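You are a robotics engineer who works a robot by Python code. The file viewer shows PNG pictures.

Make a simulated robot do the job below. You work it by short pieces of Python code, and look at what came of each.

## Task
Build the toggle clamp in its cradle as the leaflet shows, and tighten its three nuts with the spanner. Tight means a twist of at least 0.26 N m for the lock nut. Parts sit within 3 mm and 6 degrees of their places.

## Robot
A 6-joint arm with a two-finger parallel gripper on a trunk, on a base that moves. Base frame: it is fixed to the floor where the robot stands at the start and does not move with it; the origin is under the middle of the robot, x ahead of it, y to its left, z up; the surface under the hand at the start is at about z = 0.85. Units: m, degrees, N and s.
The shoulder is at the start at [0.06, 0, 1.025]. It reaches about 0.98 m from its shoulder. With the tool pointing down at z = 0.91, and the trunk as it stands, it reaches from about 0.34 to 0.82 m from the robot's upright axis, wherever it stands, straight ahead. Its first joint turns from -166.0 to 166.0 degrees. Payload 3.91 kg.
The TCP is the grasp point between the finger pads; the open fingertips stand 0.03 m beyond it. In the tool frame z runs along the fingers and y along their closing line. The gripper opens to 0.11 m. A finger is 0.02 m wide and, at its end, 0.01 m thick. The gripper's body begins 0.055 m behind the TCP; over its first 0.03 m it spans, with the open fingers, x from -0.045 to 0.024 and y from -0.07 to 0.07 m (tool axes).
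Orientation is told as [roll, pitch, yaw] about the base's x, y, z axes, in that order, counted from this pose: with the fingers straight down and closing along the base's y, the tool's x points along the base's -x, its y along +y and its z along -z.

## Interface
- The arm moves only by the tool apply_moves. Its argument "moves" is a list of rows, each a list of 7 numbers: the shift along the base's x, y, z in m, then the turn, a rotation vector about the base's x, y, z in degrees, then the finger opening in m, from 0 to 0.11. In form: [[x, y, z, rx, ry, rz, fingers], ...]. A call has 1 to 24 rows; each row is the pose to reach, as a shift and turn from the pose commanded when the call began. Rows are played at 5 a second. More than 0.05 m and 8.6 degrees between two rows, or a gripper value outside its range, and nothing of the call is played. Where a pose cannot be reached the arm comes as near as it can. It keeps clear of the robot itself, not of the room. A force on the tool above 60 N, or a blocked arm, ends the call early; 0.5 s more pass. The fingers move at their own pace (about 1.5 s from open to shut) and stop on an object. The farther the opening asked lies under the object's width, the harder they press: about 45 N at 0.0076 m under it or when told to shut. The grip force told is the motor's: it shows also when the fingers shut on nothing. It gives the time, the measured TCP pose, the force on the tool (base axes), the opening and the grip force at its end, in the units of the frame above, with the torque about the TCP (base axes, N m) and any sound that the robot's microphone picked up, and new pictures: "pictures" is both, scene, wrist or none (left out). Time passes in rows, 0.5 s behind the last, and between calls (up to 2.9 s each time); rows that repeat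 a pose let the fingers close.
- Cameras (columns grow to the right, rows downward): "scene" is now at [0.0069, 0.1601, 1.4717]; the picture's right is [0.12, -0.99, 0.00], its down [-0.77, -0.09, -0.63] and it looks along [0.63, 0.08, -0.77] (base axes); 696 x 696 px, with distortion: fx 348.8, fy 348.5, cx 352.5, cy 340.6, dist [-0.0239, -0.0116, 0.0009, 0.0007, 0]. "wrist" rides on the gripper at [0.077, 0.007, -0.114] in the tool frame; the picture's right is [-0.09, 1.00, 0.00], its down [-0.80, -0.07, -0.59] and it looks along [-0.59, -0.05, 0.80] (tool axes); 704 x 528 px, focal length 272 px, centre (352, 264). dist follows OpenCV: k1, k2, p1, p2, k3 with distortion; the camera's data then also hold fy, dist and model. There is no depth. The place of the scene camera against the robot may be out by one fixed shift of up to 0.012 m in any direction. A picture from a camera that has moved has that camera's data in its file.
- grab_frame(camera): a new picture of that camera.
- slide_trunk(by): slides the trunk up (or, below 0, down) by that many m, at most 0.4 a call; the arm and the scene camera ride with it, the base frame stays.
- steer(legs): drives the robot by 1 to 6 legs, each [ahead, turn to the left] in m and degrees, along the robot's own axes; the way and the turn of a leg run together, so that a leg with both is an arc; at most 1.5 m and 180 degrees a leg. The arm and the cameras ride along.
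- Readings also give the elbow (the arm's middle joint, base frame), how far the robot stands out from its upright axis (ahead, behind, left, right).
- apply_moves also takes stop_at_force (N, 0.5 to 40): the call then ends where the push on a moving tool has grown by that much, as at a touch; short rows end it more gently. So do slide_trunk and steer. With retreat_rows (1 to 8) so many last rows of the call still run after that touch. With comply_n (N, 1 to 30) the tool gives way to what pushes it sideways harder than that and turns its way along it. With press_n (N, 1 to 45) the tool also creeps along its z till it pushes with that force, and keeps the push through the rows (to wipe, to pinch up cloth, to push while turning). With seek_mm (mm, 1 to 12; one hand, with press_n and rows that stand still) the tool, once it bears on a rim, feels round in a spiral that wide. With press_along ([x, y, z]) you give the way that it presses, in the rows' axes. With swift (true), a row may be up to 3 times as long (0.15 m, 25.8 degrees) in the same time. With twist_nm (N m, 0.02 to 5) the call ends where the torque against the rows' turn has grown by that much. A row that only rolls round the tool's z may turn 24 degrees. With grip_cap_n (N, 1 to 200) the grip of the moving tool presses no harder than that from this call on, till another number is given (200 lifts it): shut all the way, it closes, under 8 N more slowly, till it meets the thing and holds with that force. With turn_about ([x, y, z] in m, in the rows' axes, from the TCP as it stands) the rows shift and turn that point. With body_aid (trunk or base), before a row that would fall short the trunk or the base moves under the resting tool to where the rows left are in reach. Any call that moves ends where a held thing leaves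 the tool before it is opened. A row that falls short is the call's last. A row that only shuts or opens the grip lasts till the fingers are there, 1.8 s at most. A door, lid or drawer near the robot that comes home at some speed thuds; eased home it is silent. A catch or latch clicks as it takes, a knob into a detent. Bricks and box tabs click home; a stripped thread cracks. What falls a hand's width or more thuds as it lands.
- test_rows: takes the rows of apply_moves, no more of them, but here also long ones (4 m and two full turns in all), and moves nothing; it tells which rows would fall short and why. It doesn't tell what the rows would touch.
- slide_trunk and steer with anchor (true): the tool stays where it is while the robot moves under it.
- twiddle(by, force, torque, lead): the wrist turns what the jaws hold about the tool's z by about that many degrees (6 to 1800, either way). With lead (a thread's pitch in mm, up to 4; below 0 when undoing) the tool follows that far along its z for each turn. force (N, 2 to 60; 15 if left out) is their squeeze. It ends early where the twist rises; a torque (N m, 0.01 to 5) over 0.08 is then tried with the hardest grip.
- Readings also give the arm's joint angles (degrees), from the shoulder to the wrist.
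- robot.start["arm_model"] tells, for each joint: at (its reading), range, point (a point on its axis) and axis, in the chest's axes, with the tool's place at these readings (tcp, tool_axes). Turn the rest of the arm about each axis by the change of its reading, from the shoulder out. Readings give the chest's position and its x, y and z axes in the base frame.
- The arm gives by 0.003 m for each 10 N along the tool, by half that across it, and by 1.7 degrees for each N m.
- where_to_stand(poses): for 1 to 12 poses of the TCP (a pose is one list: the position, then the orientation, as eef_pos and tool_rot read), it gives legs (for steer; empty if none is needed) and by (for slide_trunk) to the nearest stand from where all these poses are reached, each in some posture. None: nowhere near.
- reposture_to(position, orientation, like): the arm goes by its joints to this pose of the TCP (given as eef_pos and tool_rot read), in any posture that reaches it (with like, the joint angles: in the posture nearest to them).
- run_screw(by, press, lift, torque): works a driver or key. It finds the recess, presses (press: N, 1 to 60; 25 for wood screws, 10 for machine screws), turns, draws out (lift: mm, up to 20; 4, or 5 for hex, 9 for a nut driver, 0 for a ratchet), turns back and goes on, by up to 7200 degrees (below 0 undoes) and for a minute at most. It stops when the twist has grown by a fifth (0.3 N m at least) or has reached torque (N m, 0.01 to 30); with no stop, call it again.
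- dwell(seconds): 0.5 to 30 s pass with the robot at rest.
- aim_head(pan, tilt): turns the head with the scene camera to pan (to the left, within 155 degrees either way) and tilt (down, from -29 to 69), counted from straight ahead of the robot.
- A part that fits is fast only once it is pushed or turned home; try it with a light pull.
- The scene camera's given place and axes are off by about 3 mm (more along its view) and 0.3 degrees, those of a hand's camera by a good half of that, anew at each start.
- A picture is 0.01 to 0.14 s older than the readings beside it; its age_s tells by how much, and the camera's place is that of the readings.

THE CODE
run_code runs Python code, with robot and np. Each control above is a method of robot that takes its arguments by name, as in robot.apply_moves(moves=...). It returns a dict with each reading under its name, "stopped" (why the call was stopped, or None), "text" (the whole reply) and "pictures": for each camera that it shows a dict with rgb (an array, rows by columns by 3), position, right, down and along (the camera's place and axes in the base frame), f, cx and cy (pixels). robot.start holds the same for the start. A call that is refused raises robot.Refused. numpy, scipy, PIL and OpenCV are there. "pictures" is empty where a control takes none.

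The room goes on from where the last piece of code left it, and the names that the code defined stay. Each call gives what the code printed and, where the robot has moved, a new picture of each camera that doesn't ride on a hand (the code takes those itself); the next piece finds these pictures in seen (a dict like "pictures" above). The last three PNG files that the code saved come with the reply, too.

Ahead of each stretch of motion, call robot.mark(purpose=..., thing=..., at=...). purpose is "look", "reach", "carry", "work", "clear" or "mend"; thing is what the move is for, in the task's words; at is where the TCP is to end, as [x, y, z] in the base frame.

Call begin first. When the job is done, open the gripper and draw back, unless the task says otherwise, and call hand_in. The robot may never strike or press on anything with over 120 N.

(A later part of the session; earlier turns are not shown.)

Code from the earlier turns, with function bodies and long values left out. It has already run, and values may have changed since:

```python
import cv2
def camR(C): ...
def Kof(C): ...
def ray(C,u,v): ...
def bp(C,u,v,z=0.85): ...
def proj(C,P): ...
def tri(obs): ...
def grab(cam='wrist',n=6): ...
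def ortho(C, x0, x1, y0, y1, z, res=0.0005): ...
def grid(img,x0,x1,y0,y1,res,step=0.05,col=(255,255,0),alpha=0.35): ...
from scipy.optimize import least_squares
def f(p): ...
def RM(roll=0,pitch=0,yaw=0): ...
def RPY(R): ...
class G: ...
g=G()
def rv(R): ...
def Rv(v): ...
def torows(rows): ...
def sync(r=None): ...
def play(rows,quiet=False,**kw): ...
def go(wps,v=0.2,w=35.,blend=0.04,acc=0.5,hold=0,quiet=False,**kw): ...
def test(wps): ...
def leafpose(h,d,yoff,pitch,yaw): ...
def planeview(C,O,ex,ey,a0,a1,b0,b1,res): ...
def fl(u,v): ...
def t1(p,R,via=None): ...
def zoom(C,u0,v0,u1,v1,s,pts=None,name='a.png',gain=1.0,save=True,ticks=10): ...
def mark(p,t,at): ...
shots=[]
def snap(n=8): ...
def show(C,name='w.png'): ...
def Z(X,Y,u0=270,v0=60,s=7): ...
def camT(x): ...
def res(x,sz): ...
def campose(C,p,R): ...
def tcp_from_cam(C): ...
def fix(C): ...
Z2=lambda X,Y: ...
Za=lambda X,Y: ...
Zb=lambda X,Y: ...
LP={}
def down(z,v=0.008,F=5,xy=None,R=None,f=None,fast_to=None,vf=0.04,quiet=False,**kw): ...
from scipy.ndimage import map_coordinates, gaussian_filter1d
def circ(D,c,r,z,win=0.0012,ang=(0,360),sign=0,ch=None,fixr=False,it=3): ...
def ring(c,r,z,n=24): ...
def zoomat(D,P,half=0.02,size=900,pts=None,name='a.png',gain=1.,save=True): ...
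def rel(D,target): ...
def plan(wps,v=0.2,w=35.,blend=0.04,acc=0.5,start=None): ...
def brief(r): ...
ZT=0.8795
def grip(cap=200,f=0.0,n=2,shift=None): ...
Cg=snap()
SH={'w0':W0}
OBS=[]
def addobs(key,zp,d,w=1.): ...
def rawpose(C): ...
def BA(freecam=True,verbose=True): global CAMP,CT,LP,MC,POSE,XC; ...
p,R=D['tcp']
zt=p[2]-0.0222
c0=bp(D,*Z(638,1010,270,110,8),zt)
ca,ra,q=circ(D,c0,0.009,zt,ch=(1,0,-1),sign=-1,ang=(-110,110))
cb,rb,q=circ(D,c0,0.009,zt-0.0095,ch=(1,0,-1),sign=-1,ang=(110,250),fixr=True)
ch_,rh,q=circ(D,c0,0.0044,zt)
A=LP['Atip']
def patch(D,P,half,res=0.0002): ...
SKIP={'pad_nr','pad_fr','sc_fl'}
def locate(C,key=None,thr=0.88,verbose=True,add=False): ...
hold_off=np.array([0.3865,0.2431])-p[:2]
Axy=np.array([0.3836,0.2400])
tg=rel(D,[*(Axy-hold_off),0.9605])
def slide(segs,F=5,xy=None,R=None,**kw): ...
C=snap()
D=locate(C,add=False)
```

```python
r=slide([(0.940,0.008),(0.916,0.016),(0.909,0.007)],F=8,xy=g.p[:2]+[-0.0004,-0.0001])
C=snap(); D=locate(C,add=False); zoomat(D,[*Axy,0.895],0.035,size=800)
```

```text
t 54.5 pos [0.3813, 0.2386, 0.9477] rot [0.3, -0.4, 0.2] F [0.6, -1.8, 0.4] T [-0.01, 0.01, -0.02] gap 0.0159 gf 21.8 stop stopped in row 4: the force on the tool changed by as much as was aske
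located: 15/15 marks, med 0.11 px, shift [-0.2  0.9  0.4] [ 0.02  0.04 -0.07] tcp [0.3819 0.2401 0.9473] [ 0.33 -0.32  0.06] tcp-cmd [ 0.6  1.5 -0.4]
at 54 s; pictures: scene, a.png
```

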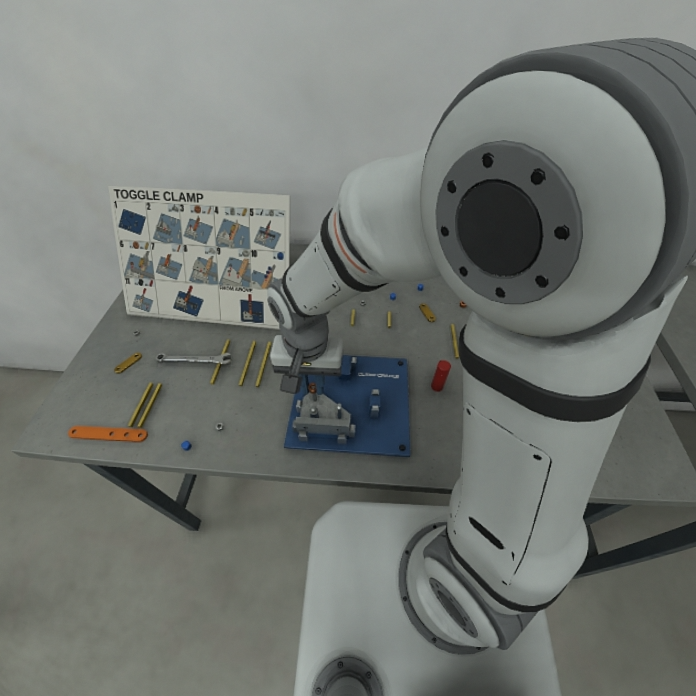

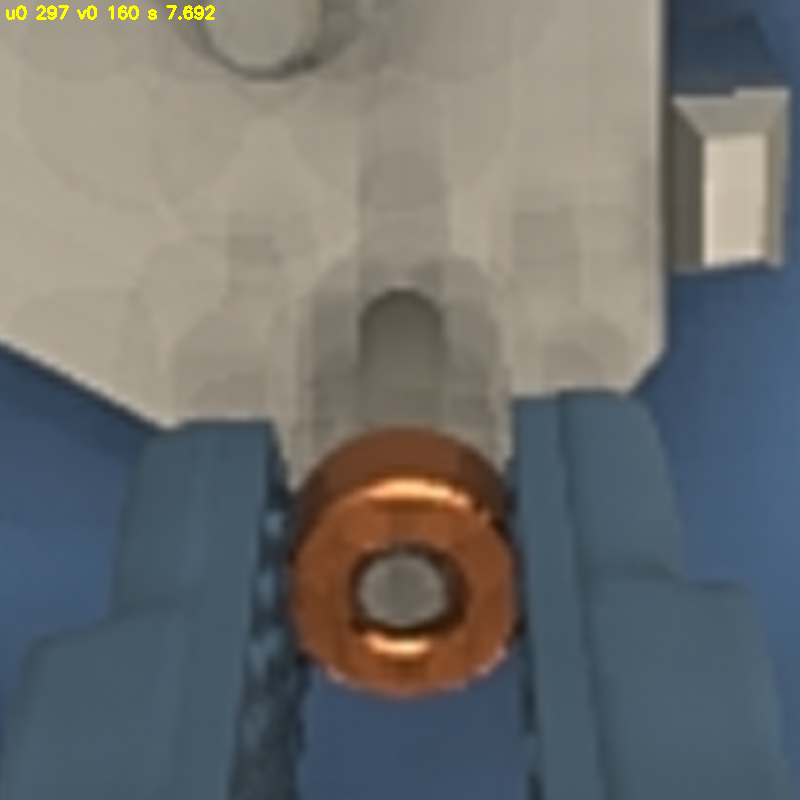

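```python
r=play([(g.p,g.R,g.f)]*6,press_n=6,seek_mm=1)
print(r['text'])
C=snap(); D=locate(C,add=False); zoomat(D,[*Axy,0.895],0.035,size=800)
```

```text
t 64.7 pos [0.3829, 0.2389, 0.9095] rot [0.2, 0.1, 1.1] F [-0.7, -0.3, 1.1] T [-0.01, 0.02, -0.02] gap 0.0159 gf 21.4 stop stopped in row 6: it sank and bears again, or is held from two sides; 
    mean force: [0.92, -0.37, 3.33] | the tool went since the first touch: [0.0006, -0.0001, -0.0376]
t: 64.7
eef_pos: [0.3829, 0.2389, 0.9095]
tool_rot: [0.2, 0.1, 1.1]
force: [-0.7, -0.3, 1.1]
mean force: [0.92, -0.37, 3.33]
torque: [-0.01, 0.02, -0.02]
finger_gap: 0.0159
finger_force: 21.4
joint angles: [-39.8, 14.7, 0.0, 131.8, 0.4, 33.4, 38.3]
elbow: [0.2023, 0.0879, 1.4017]
joints allow a turn about the tool's z of: [130.0, -210.0]
the tool went since the first touch: [0.0006, -0.0001, -0.0376]
trunk travel left (down, up): [-0.45, 0.16]
robot x, y, heading: [0.0358, 0.003, 0.4]
stands out: [0.407, 0.26, 0.298, 0.263]
chest position: [0.0366, -0.0002, 1.0253]
chest axes: [[1.0, 0.0, 0.0], [0.0, 1.0, 0.0], [0.0, 0.0, 1.0]]
head pan, tilt: [3.1, 49.9]
stopped in row 6: it sank and bears again, or is held from two sides; the commanded pose is now the measured one
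located: 10/10 marks, med 0.18 px, shift [-0.6  1.2 -0.2] [-0.04  0.07  0.02] tcp [0.3826 0.2402 0.9093] [0.14 0.17 1.13] tcp-cmd [-0.3  1.3 -0.2]
at 65 s; pictures: scene, a.png
```

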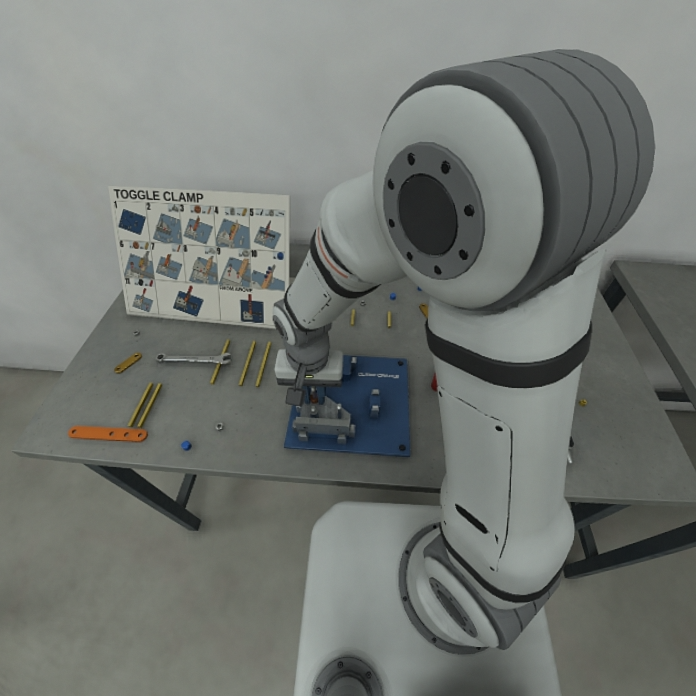

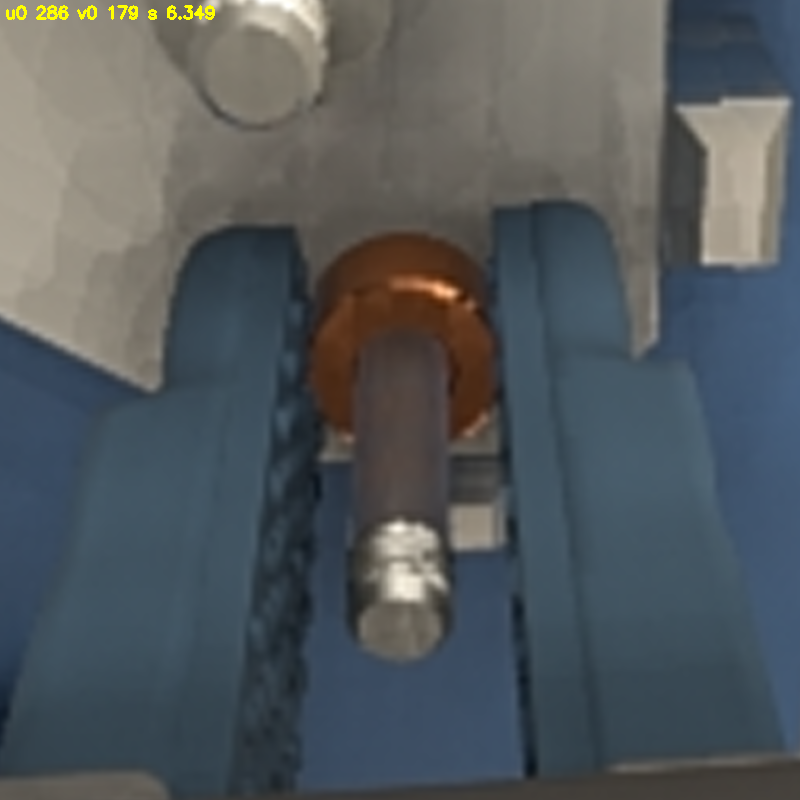

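```python
ZTAB=0.8511; TIP=0.0284
def release(f,up,then=(),v=0.2,w=42,vup=0.08,n=3,**kw):
    p=g.p.copy(); rows=[(p,g.R,f)]*n
    wps=[(p+[0,0,up],None,None)]+list(then); vs=[vup]+(list(v) if np.ndim(v) else [v]*len(then))
    rows+=plan(wps,v=vs,w=w,start=rows[-1]); return play(rows,**kw)
mark('clear','orange spacer',g.p+[0,0,0.07])
p=g.p.copy(); rows=[(p,g.R,0.022)]*3+plan([(p+[0,0,0.075],None,None)],v=0.1,start=(p,g.R,0.022),acc=0.3)
play(rows)
mark('reach','handle plate with pins',[0.69,-0.275,0.88])
go([([0.52,0.0,1.02],RM(0,0,-88),0.042),([0.68,-0.26,0.975],RM(0,0,-170),None),([0.69,-0.275,0.93],RM(0,0,-176),None)],v=[0.2,0.2,0.1],w=42)
C=snap(); D=fix(C); show(C); zoom(C,280,110,430,305,7,name='b.png'); print(D['tcp'][0],RPY(D['tcp'][1]))
```

```text
t 67.1 pos [0.3822, 0.2377, 0.9847] rot [0.2, 0.1, 1.1] F [0.7, 0.5, 0.7] T [-0.01, 0.0, -0.01] gap 0.0221 gf 0.1 stop 
t 73.0 pos [0.6905, -0.2734, 0.9283] rot [0.0, 0.1, -175.9] F [0.7, -0.4, -0.5] T [-0.02, 0.04, -0.02] gap 0.0421 gf 0.1 stop 
[ 0.69025187 -0.27335885  0.92816301] [-1.48757618e-02  7.70149024e-02 -1.75848074e+02]
at 73 s; pictures: scene, w.png, b.png
```

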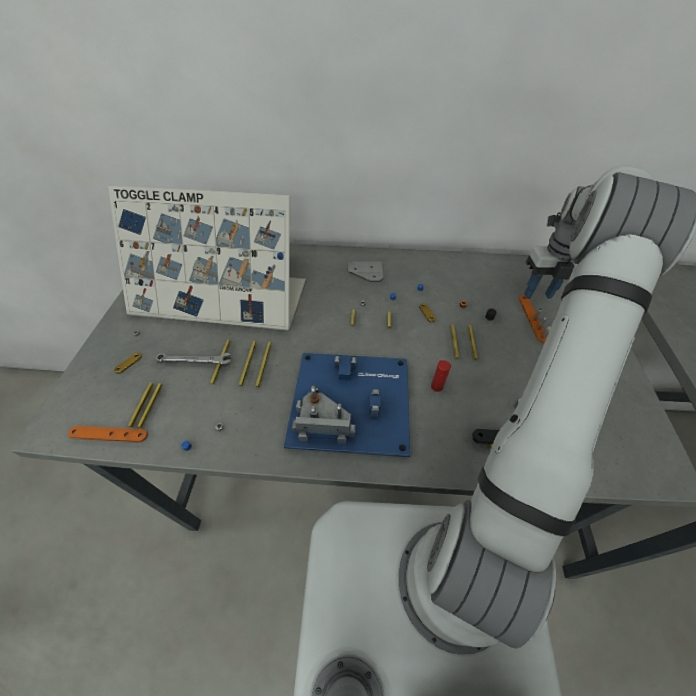

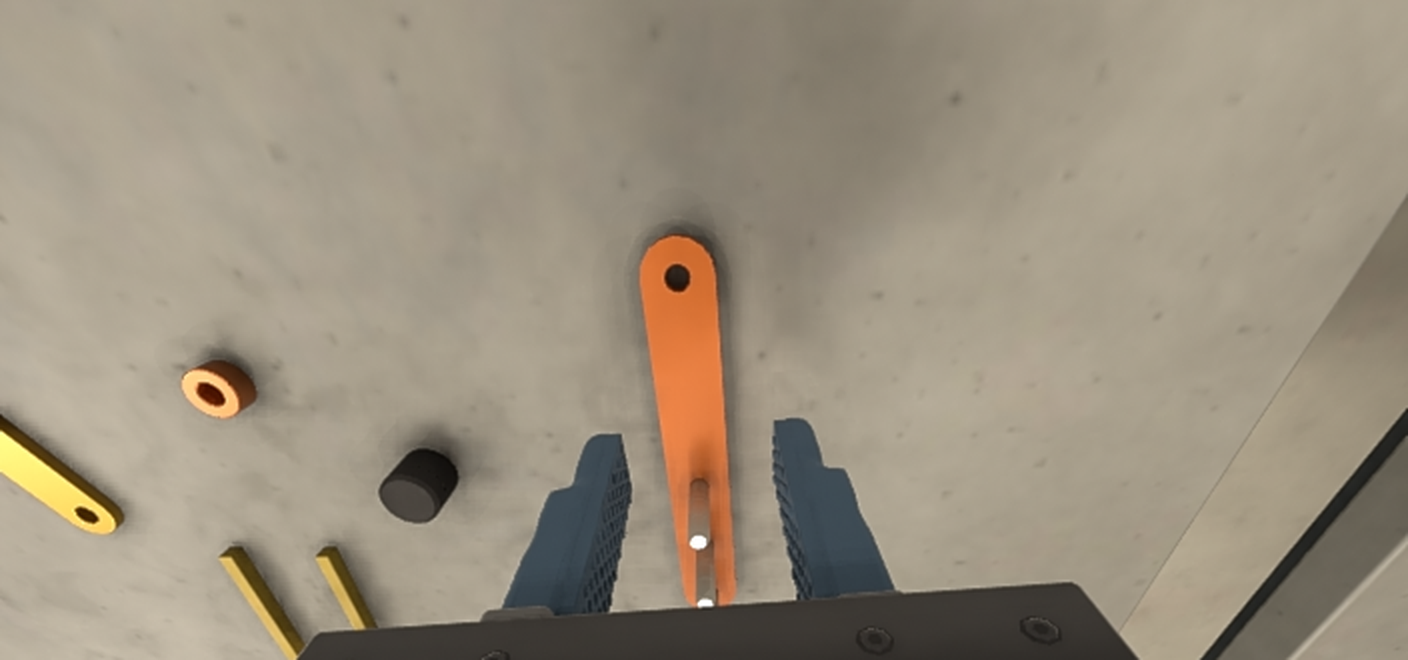

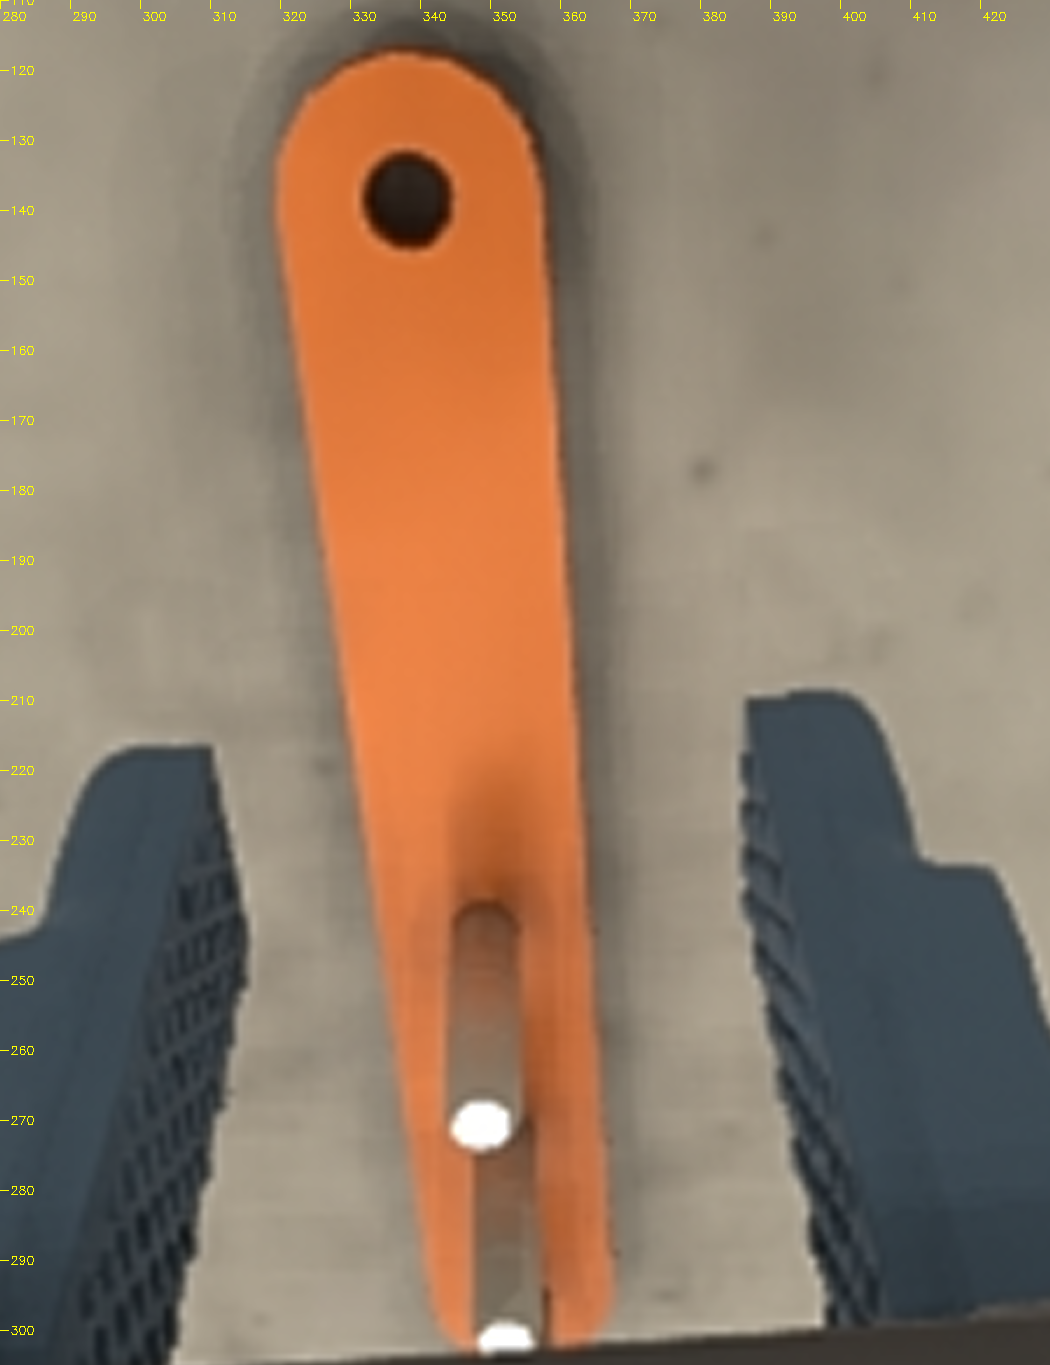

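```python
def edge(D,a,b,z,win=0.002,ch=None,sign=0,n=40,it=2):
    """fit a straight level edge between a and b; returns two points on it. sign: gradient along left normal"""
    img=D['rgb'].astype(float); a=np.array(a[:2],float); b=np.array(b[:2],float); dr=np.arange(-win,win+1e-9,0.00004); s=np.linspace(0,1,n)
    for _ in range(it):
        t=(b-a)/np.linalg.norm(b-a); nn=np.array([-t[1],t[0]])
        P=a+s[:,None,None]*(b-a)+dr[None,:,None]*nn; uv=proj(D,np.c_[P.reshape(-1,2),np.full(P.size//2,z)])
        I=np.stack([map_coordinates(img[...,k],[uv[:,1],uv[:,0]],order=3).reshape(n,-1) for k in range(3)],2)
        Gd=gaussian_filter1d(I,4,axis=1,order=1,mode='nearest'); Gs=(Gd@np.array(ch,float)) if ch is not None else None
        S=np.linalg.norm(Gd,axis=2) if Gs is None else (np.abs(Gs) if sign==0 else sign*Gs)
        d=dr[S.argmax(1)]; r=least_squares(lambda x:(x[0]*(1-s)+x[1]*s-d)*1000,[np.median(d)]*2,loss='cauchy',f_scale=0.1,x_scale=1e-3)
        a,b=a+r.x[0]*nn,b+r.x[1]*nn
    return a,b
def ang(v): return float(np.degrees(np.arctan2(v[1],v[0])))
def uvec(a): return np.array([np.cos(np.radians(a)),np.sin(np.radians(a))])
def bar(D,a,b,wd,z,ch=None,win=0.002):
    """centre line of a bar of width wd whose axis runs about a->b"""
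    a=np.array(a[:2]);b=np.array(b[:2]); t=(b-a)/np.linalg.norm(b-a); nn=np.array([-t[1],t[0]])
    l=edge(D,a+nn*wd/2,b+nn*wd/2,z,win,ch,-1 if ch else 0); r=edge(D,a-nn*wd/2,b-nn*wd/2,z,win,ch,1 if ch else 0)
    return (l[0]+r[0])/2,(l[1]+r[1])/2,float((l[0]-r[0])@nn),float((l[1]-r[1])@nn)
zt=ZTAB+0.005; Zh=lambda X,Y:Z(X,Y,280,110,7)
h,rh,q=circ(D,bp(D,*Zh(408,200),zt),0.0043,zt); print('hole',h,rh,q, circ(D,h,0.012,zt,ang=(-80,90),ch=(1,0,-1),sign=-1))
a,b,w1,w2=bar(D,h,bp(D,*Zh(515,1250),zt),0.024,zt,ch=(1,0,-1)); yh=ang(b-a); print(a,b,w1,w2,yh)
p1b=bp(D,*Zh(486,900),zt); print('pin1 near base',np.linalg.norm(p1b[:2]-h)+0.004)
for z in (0.888,0.892,0.896): print(z,[np.linalg.norm(bp(D,*Zh(*q),z)[:2]-h).round(4) for q in [(481,1125),(506,1345)]])
```

```text
hole [ 0.73040143 -0.266954  ] 0.004082527185002885 0.03797476329510316 (array([ 0.73054081, -0.26705512]), np.float64(0.011871526773828956), 0.036749471264578545)
[ 0.73040582 -0.26702215] [ 0.6037671  -0.27535264] 0.024085134742356587 0.024032476124872 -176.23641899815485
pin1 near base 0.07786160523768793
0.888 [np.float64(0.0812), np.float64(0.1126)]
0.892 [np.float64(0.0781), np.float64(0.1087)]
0.896 [np.float64(0.075), np.float64(0.1048)]
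at 73 s; pictures: none, as the robot has not moved
```

```python
def rotcmd(D,Rw):
    """command orientation that gives true orientation Rw"""
    return Rw@D['tcp'][1].T@D['cmd'][1]
def to_table(D,xy,yaw,zc=ZT,v=0.05):
    tg=rel(D,[*xy,zc]); R=RM(0,0,yaw)
    go([([tg[0],tg[1],max(tg[2]+0.02,(g.p[2]+tg[2])/2)],R,None),(tg+[0,0,0.0035],None,None)],v=v,acc=0.3,quiet=True)
    return slide([(tg[2]-0.004,0.005)],F=2.5)
gp=h+0.042*uvec(yh); mark('reach','handle plate with pins',[*gp,0.880])
to_table(D,gp,yh)
C=snap(); D=fix(C); print(D['tcp'][0]); zoom(C,280,130,430,305,5,name='b.png')
h2,rh,q=circ(D,h,0.0042,zt); a,b,w1,w2=bar(D,h2,h2+0.09*uvec(yh),0.024,zt,ch=(1,0,-1)); print(h2,ang(b-a),RPY(D['tcp'][1]),D['tcp'][1].T@(np.r_[h2,zt]-D['tcp'][0]))
```

```text
t 76.7 pos [0.6871, -0.2714, 0.8797] rot [0.0, 0.0, -176.3] F [0.6, 0.4, 0.9] T [0.0, 0.04, -0.03] gap 0.0421 gf 0.0 stop stopped in row 7: the force on the tool changed by as much as was aske
[ 0.68788075 -0.27093622  0.87992192]
[ 0.72993471 -0.26737387] -176.24755967909027 [ 3.06826123e-03 -1.49484933e-02 -1.76314900e+02] [ 0.04220219 -0.00085333  0.02381086]
at 77 s; pictures: scene, b.png
```

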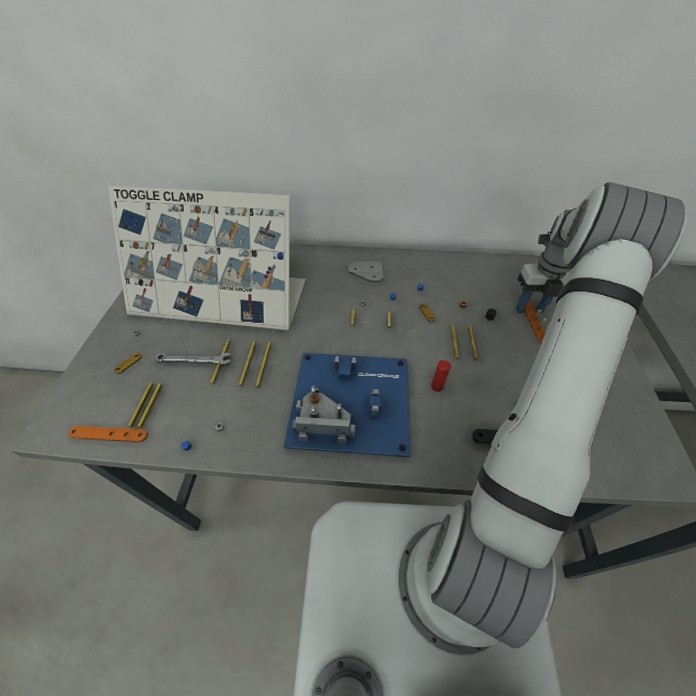

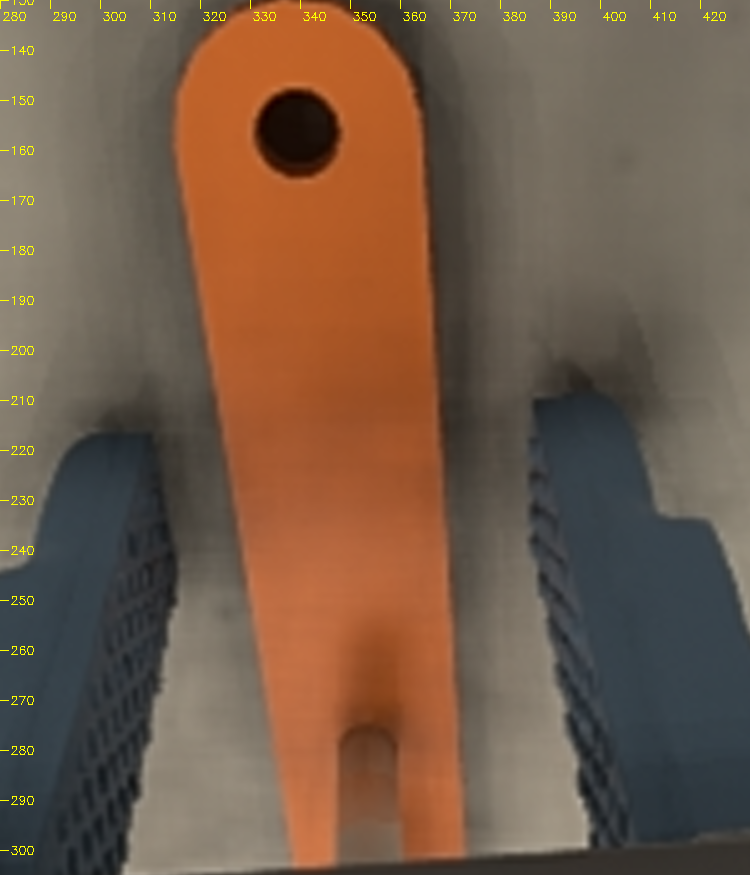

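```python
grip(200,shift=g.R@np.array([0,-0.0008,0])+[0,0,0.0007],n=3)
Cg=snap()
Bxy=np.array([0.3490,0.1881]); tgt=Bxy+0.0422*uvec(-0.65)
mark('carry','handle plate with pins',[*tgt,0.908])
go([(g.p+[0,0,0.07],None,None),([0.56,-0.06,1.02],RM(0,0,-88),None),([0.40,0.175,1.0],RM(0,0,-2),None),([*tgt,0.965],RM(0,0,-0.65),None)],v=[0.12,0.2,0.2,0.07],w=40,hold=1)
C=snap(); D=locate(C,add=True); show(C); zoom(C,280,100,430,305,5,name='b.png')
```

```text
t 77.5 pos [0.6876, -0.2698, 0.881] rot [0.0, 0.0, -176.3] F [0.3, -0.3, 1.4] T [0.0, 0.09, 0.02] gap 0.0234 gf 45.0 stop 
    mean force: [-0.17, 0.06, 0.35]
t 84.3 pos [0.3937, 0.189, 0.965] rot [-0.2, 0.2, -0.5] F [-1.2, 0.2, -1.6] T [0.0, 0.08, -0.03] gap 0.0234 gf 45.1 stop 
located: 15/16 marks, med 0.24 px, shift [-0.4  0.5  0.1] [-0.05 -0.03  0.05] tcp [0.3932 0.1896 0.9648] [-0.25  0.2  -0.47] tcp-cmd [ 2.   2.  -0.2]
at 84 s; pictures: scene, w.png, b.png
```

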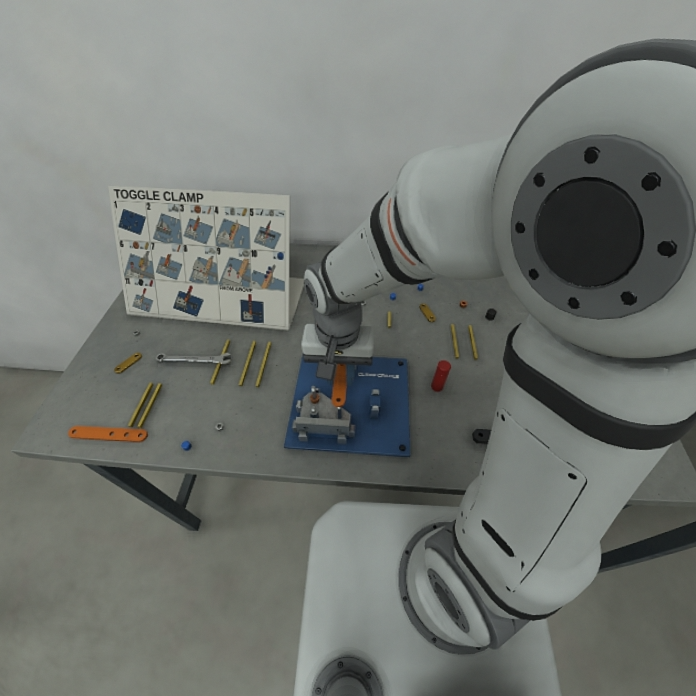

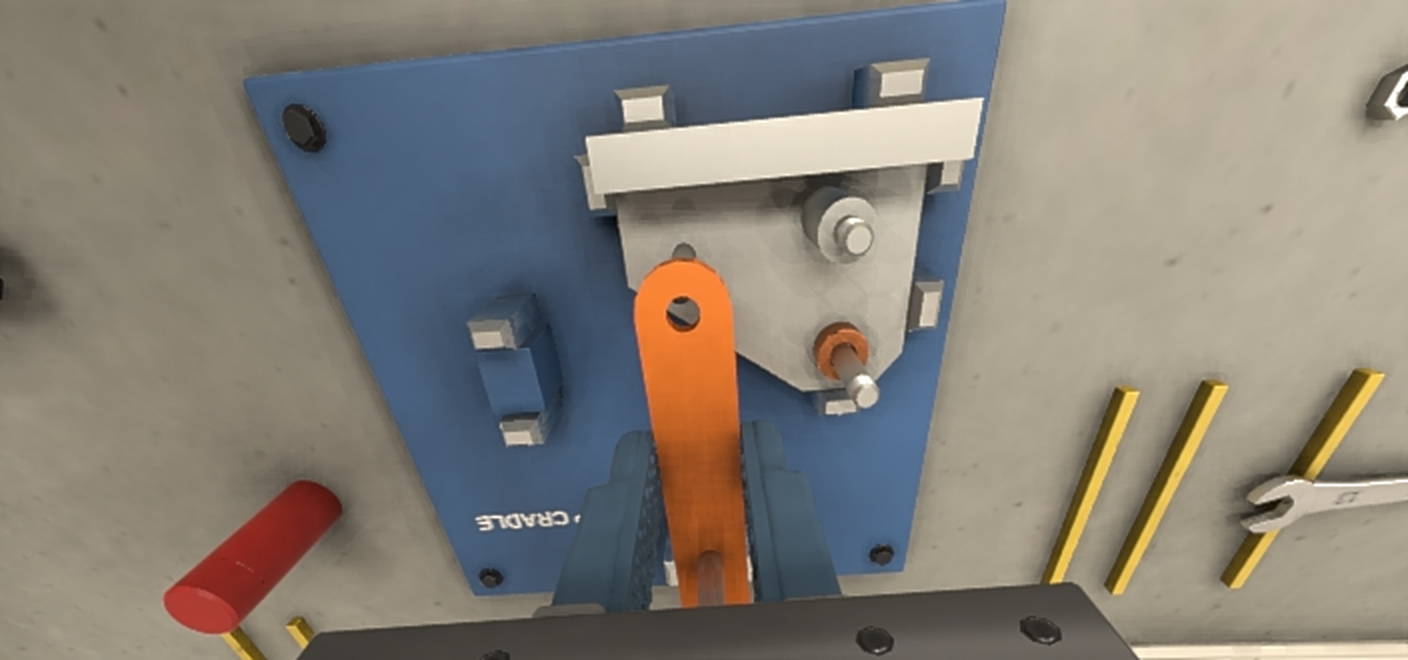

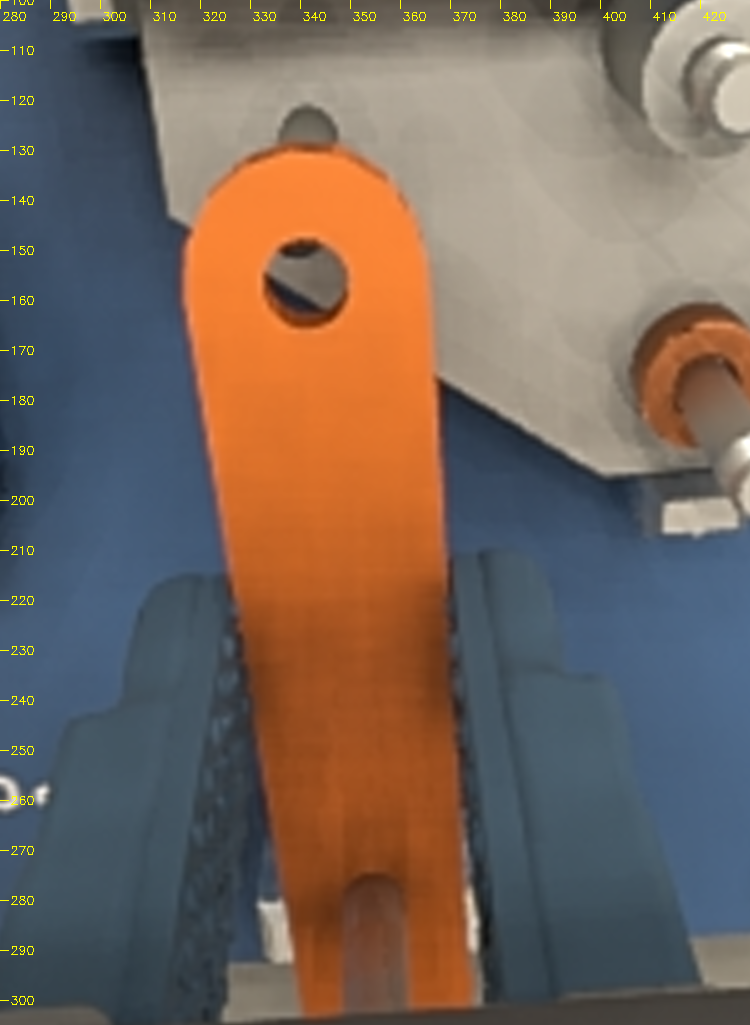

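```python
p,R=D['tcp']; zt=p[2]-(0.8805-ZTAB-0.005)
h2,rh,q=circ(D,bp(D,341,156.5,zt),0.0042,zt); a,b,w1,w2=bar(D,h2,h2+0.03*uvec(-0.5),0.024,zt,ch=(1,0,-1)); a2,b2,w3,w4=bar(D,h2+0.06*uvec(-0.5),h2+0.095*uvec(-0.5),0.024,zt,ch=(1,0,-1),win=0.0012)
print(h2,rh,circ(D,h2,0.012,zt,ang=(100,260),ch=(1,0,-1),sign=-1),'dir',ang(b-a),ang(b2-a),w1,w2,w3,w4)
print('B base',circ(D,Bxy,0.004,0.8795,ang=(130,230),fixr=True,win=0.001)); D10=campose(shots[10],*POSE[10]); print(circ(D10,Bxy,0.004,0.8795,ang=(30,200),fixr=True,win=0.001),circ(campose(shots[5],*POSE[5]),Bxy,0.004,0.8795,ang=(180,340),fixr=True,win=0.001))
BA(); print(LP['Btip'],LP['Atip'],LP['Ctip'],(LP['gh_l']+LP['gh_r'])/2,POSE[len(shots)-1][0])
```

```text
[0.35119799 0.18981301] 0.004185244600452859 (array([0.35059493, 0.18999863]), np.float64(0.011695534935335015), 0.07560902030733413) dir -0.28042490977762047 -0.24063111927304937 0.023969066206406077 0.02419900582886793 0.024070396776559685 0.023528141839853616
B base (array([0.34877991, 0.18836482]), 0.004, 0.03877806136530196)
(array([0.34869686, 0.18824951]), 0.004, 0.06708052869150505) (array([0.34881338, 0.18831033]), 0.004, 0.04796528594899088)
hand-eye [ 0.0017  0.001   0.0007  0.1881  0.1513 -0.0031  0.0286  0.001   0.0095
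 -0.    ] rms px 0.2
worst [((4, 'Btip'), [-0.6, 1.0]), ((4, 'g_f'), [0.8, -0.3]), ((5, 'ga_n'), [0.4, 0.6]), ((10, 'ar_nl'), [-0.2, 0.5]), ((4, 'fl_or'), [-0.5, -0.1])]
w0 [-0.   0.3  0.1] [ 0.02  0.01 -0.04]
3 [ 0.1 -0.1 -0.4] [ 0.03 -0.01  0.01]
4 [-0.5  0.2 -0.1] [-0.02  0.06  0.02]
5 [ 0.8 -0.2 -0.4] [ 0.02 -0.02 -0.01]
10 [ 0.2 -0.2  0.9] [-0.01 -0.04 -0.03]
11 [-0.2 -0.3 -0. ] [0.   0.01 0.01]
18 [-0.2  0.3  0.1] [-0.   -0.    0.04]
[0.34888381 0.18816183 0.9249966 ] [0.38346471 0.24014942 0.92499474] [0.34153462 0.23459179 0.92499287] [0.48250015 0.18648765 0.88658728] [0.39335247 0.18950188 0.96470138]
at 84 s; pictures: none, as the robot has not moved
```

```python
Bxy=np.array([0.3488,0.1883])
R1=Rv([0.2,-0.2,-0.5])@g.R
tg=g.p+[-0.0023,-0.0019,-0.008]
go([(tg+[0,0,0.003],R1,None),(tg,None,None)],v=0.02,acc=0.3,hold=1)
C=snap(); D=locate(C); p,R=D['tcp']; zt=p[2]-0.0244
h2,rh,q=circ(D,bp(D,341,156.5,zt),0.0042,zt); print(h2,rh,'err',((h2-Bxy)*1000).round(2))
zoomat(D,[*h2,zt],0.016,size=700,pts=np.r_[ring(Bxy,0.0034,0.925),ring(h2,0.0042,zt)])
```

```text
t 85.4 pos [0.3899, 0.1851, 0.9575] rot [0.3, -0.2, -1.1] F [0.3, -0.1, -3.0] T [-0.02, 0.05, 0.0] gap 0.0234 gf 45.3 stop 
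located: 15/16 marks, med 0.10 px, shift [0.6 0.8 0.3] [ 0.05  0.02 -0.  ] tcp [0.3899 0.1863 0.958 ] [ 0.34 -0.19 -1.01] tcp-cmd [1.  0.6 1. ]
[0.34794039 0.18718451] 0.004177390805178332 err [-0.86 -1.12]
at 85 s; pictures: scene, a.png
```

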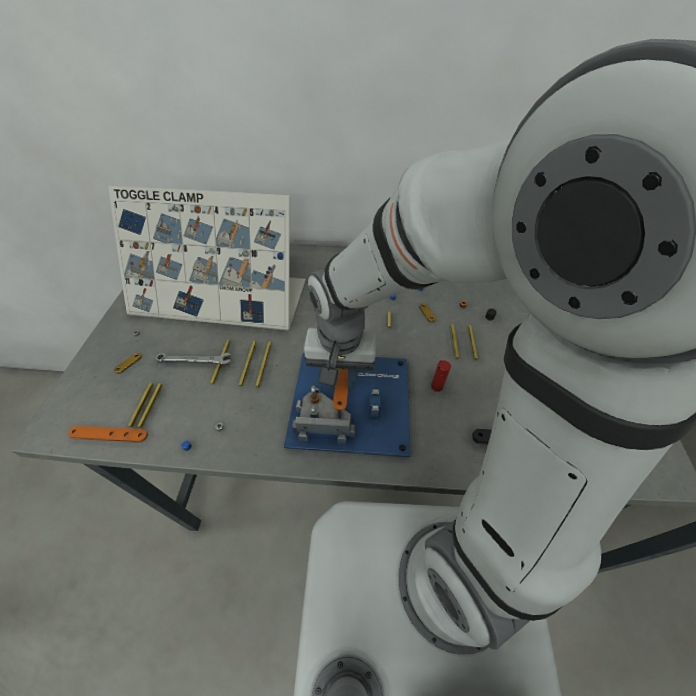

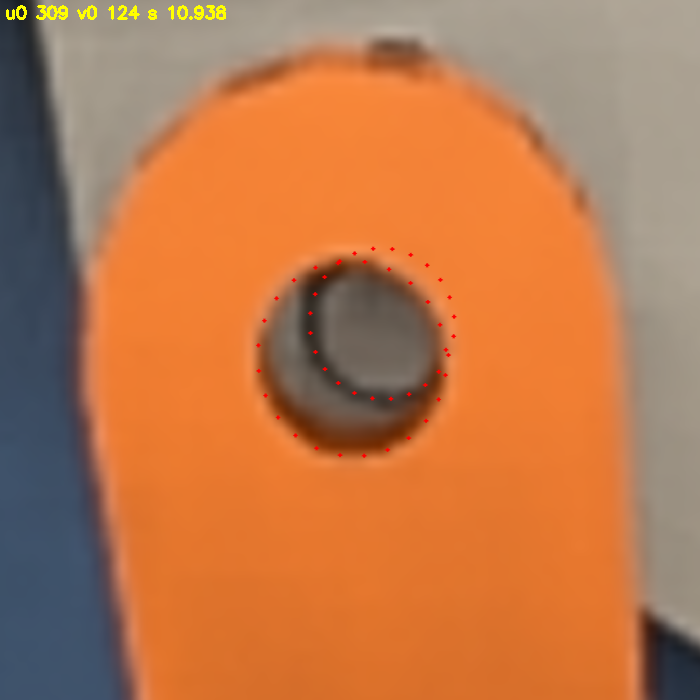

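```python
C=snap(); D=locate(C); p,R=D['tcp']; zt=p[2]-0.0244
h2,rh,q=circ(D,bp(D,341,156.5,zt),0.0042,zt); err=h2-Bxy; print('err',(err*1000).round(2))
r=slide([(g.p[2]-0.002,0.005),(0.942,0.007)],F=3.5,xy=g.p[:2]-err)
C=snap(); D=locate(C); p,R=D['tcp']; zt=p[2]-0.0244
h2,rh,q=circ(D,bp(D,341,156.5,zt),0.0042,zt); print(h2,rh,'err',((h2-Bxy)*1000).round(2))
zoomat(D,[*h2,zt],0.016,size=700,pts=np.r_[ring(Bxy,0.0034,0.925)])
```

```text
located: 15/16 marks, med 0.10 px, shift [0.6 0.8 0.3] [ 0.05  0.02 -0.  ] tcp [0.3899 0.1863 0.958 ] [ 0.34 -0.19 -1.01] tcp-cmd [1.  0.6 1. ]
err [-0.86 -1.12]
t 87.9 pos [0.3906, 0.1874, 0.9478] rot [0.3, -0.2, -1.1] F [-0.6, -1.2, -1.9] T [0.0, 0.09, -0.02] gap 0.0234 gf 44.6 stop stopped in row 10: the force on the tool changed by as much as was ask
located: 13/14 marks, med 0.17 px, shift [-0.5  0.3  0. ] [-0.01 -0.02  0.03] tcp [0.3903 0.188  0.9477] [ 0.29 -0.21 -1.  ] tcp-cmd [-0.3  0.6 -0.1]
[0.34864214 0.18901105] 0.003936638138765983 err [-0.16  0.71]
at 88 s; pictures: scene, a.png
```

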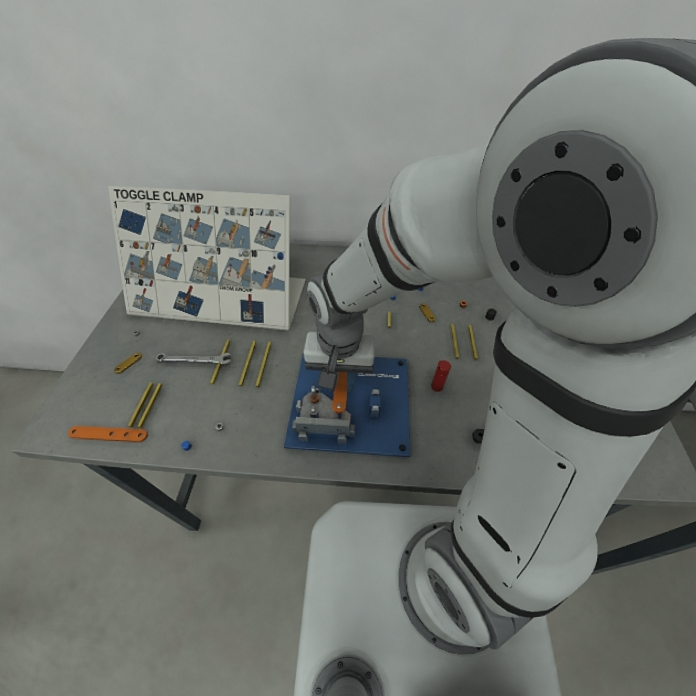

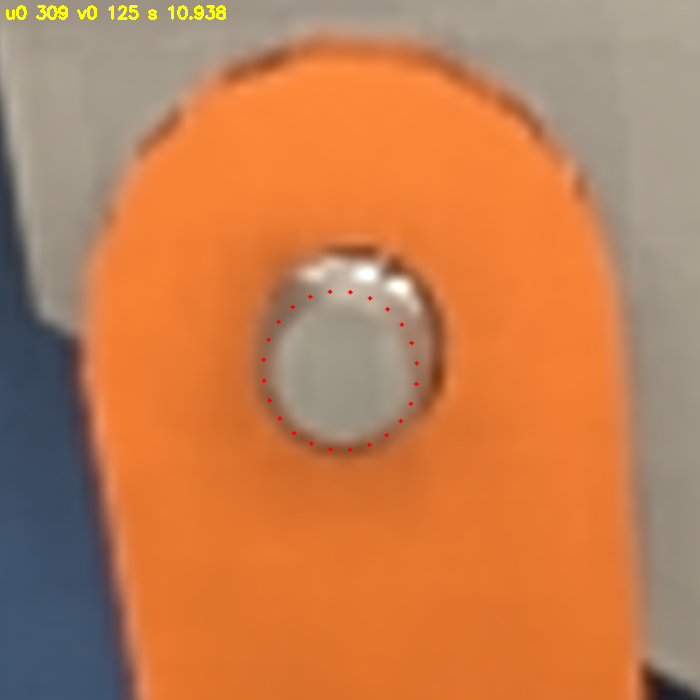

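```python
def gain(e):
    e=np.array(e,float); n=np.linalg.norm(e)
    return e*(1/1.45 if n<0.0035 else (n-0.0011)/n)
r=slide([(g.p[2]-0.0005,0.002),(0.940,0.007),(0.920,0.02),(0.904,0.008)],F=4.5,xy=g.p[:2]-gain(h2-Bxy))
C=snap(); D=locate(C); p,R=D['tcp']; zt=p[2]-0.0244
zoom(C,250,90,450,305,4,name='b.png')
```

```text
t 92.8 pos [0.3902, 0.187, 0.9089] rot [0.3, -0.4, -1.0] F [-1.2, -0.2, 0.8] T [0.03, -0.16, 0.01] gap 0.0234 gf 45.4 stop stopped in row 22: the force on the tool changed by as much as was ask
located: 10/15 marks, med 0.55 px, shift [0.4 0.9 0.8] [ 0.   -0.13 -0.  ] tcp [0.3906 0.1875 0.91  ] [ 0.3  -0.51 -0.96] tcp-cmd [0.4 0.5 1.1]
at 93 s; pictures: scene, b.png
```

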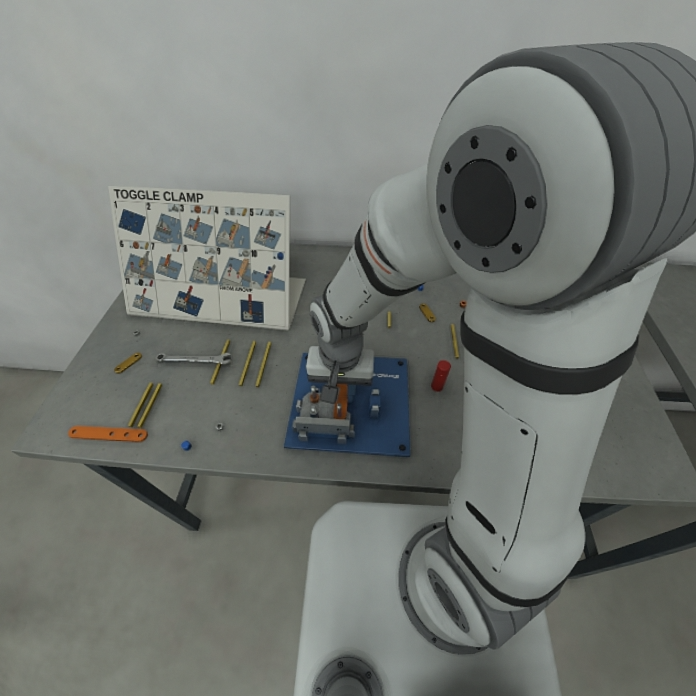

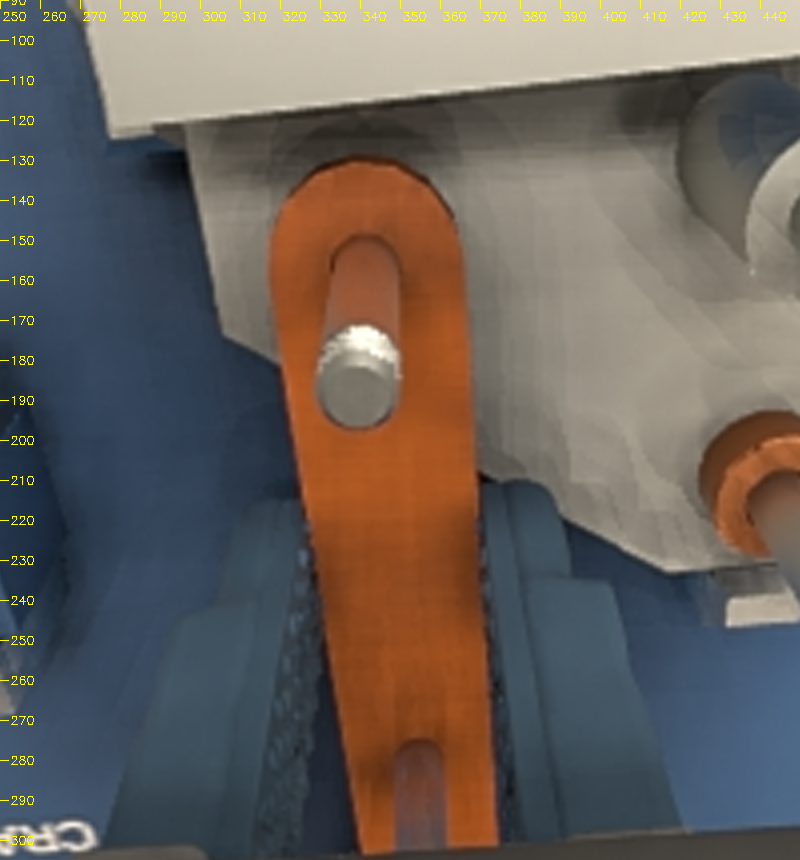

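```python
mark('clear','handle plate with pins',g.p+[0,0,0.07])
p=g.p.copy(); rows=[(p,g.R,0.031)]*3+plan([(p+[0,0,0.07],None,None)],v=0.1,start=(p,g.R,0.031),acc=0.3)
play(rows,quiet=True)
C=snap(); D=locate(C,add=True); zoom(C,200,40,500,305,5,name='a.png')
mark('reach','tall grey spacer',[0.4057,-0.172,0.887])
go([([0.40,0.10,0.995],None,0.034),([0.4057,-0.15,0.985],RM(0,0,0),None),([0.4057,-0.172,0.93],None,None)],v=[0.15,0.2,0.1])
C=snap(); D=fix(C); zoom(C,290,140,410,260,7,name='b.png')
zt=ZTAB+0.022; c0=bp(D,*proj(D,[0.4057,-0.172,zt])[0],zt); print(circ(D,c0,0.0044,zt,win=0.002),circ(D,c0,0.009,zt,win=0.002,ang=(-100,100)),circ(D,c0,0.009,ZTAB,win=0.002,ang=(110,250),fixr=True))
```

```text
located: 17/19 marks, med 0.29 px, shift [ 0.6  0.3 -0.1] [ 0.03 -0.07 -0.01] tcp [0.3915 0.1869 0.9802] [ 0.32 -0.06 -1.01] tcp-cmd [ 1.3 -0.1  1.3]
t 98.9 pos [0.4052, -0.171, 0.9311] rot [-0.2, -0.1, 0.0] F [-1.3, 0.4, -0.6] T [0.02, -0.01, 0.0] gap 0.0344 gf 0.1 stop 
(array([ 0.40521561, -0.17185924]), np.float64(0.004264244905553935), 0.05951519683047897) (array([ 0.40547423, -0.17180878]), np.float64(0.00770145544078), 0.07130423581372328) (array([ 0.40692088, -0.17197695]), 0.009, 0.14162474314896362)
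at 99 s; pictures: scene, a.png, b.png
```

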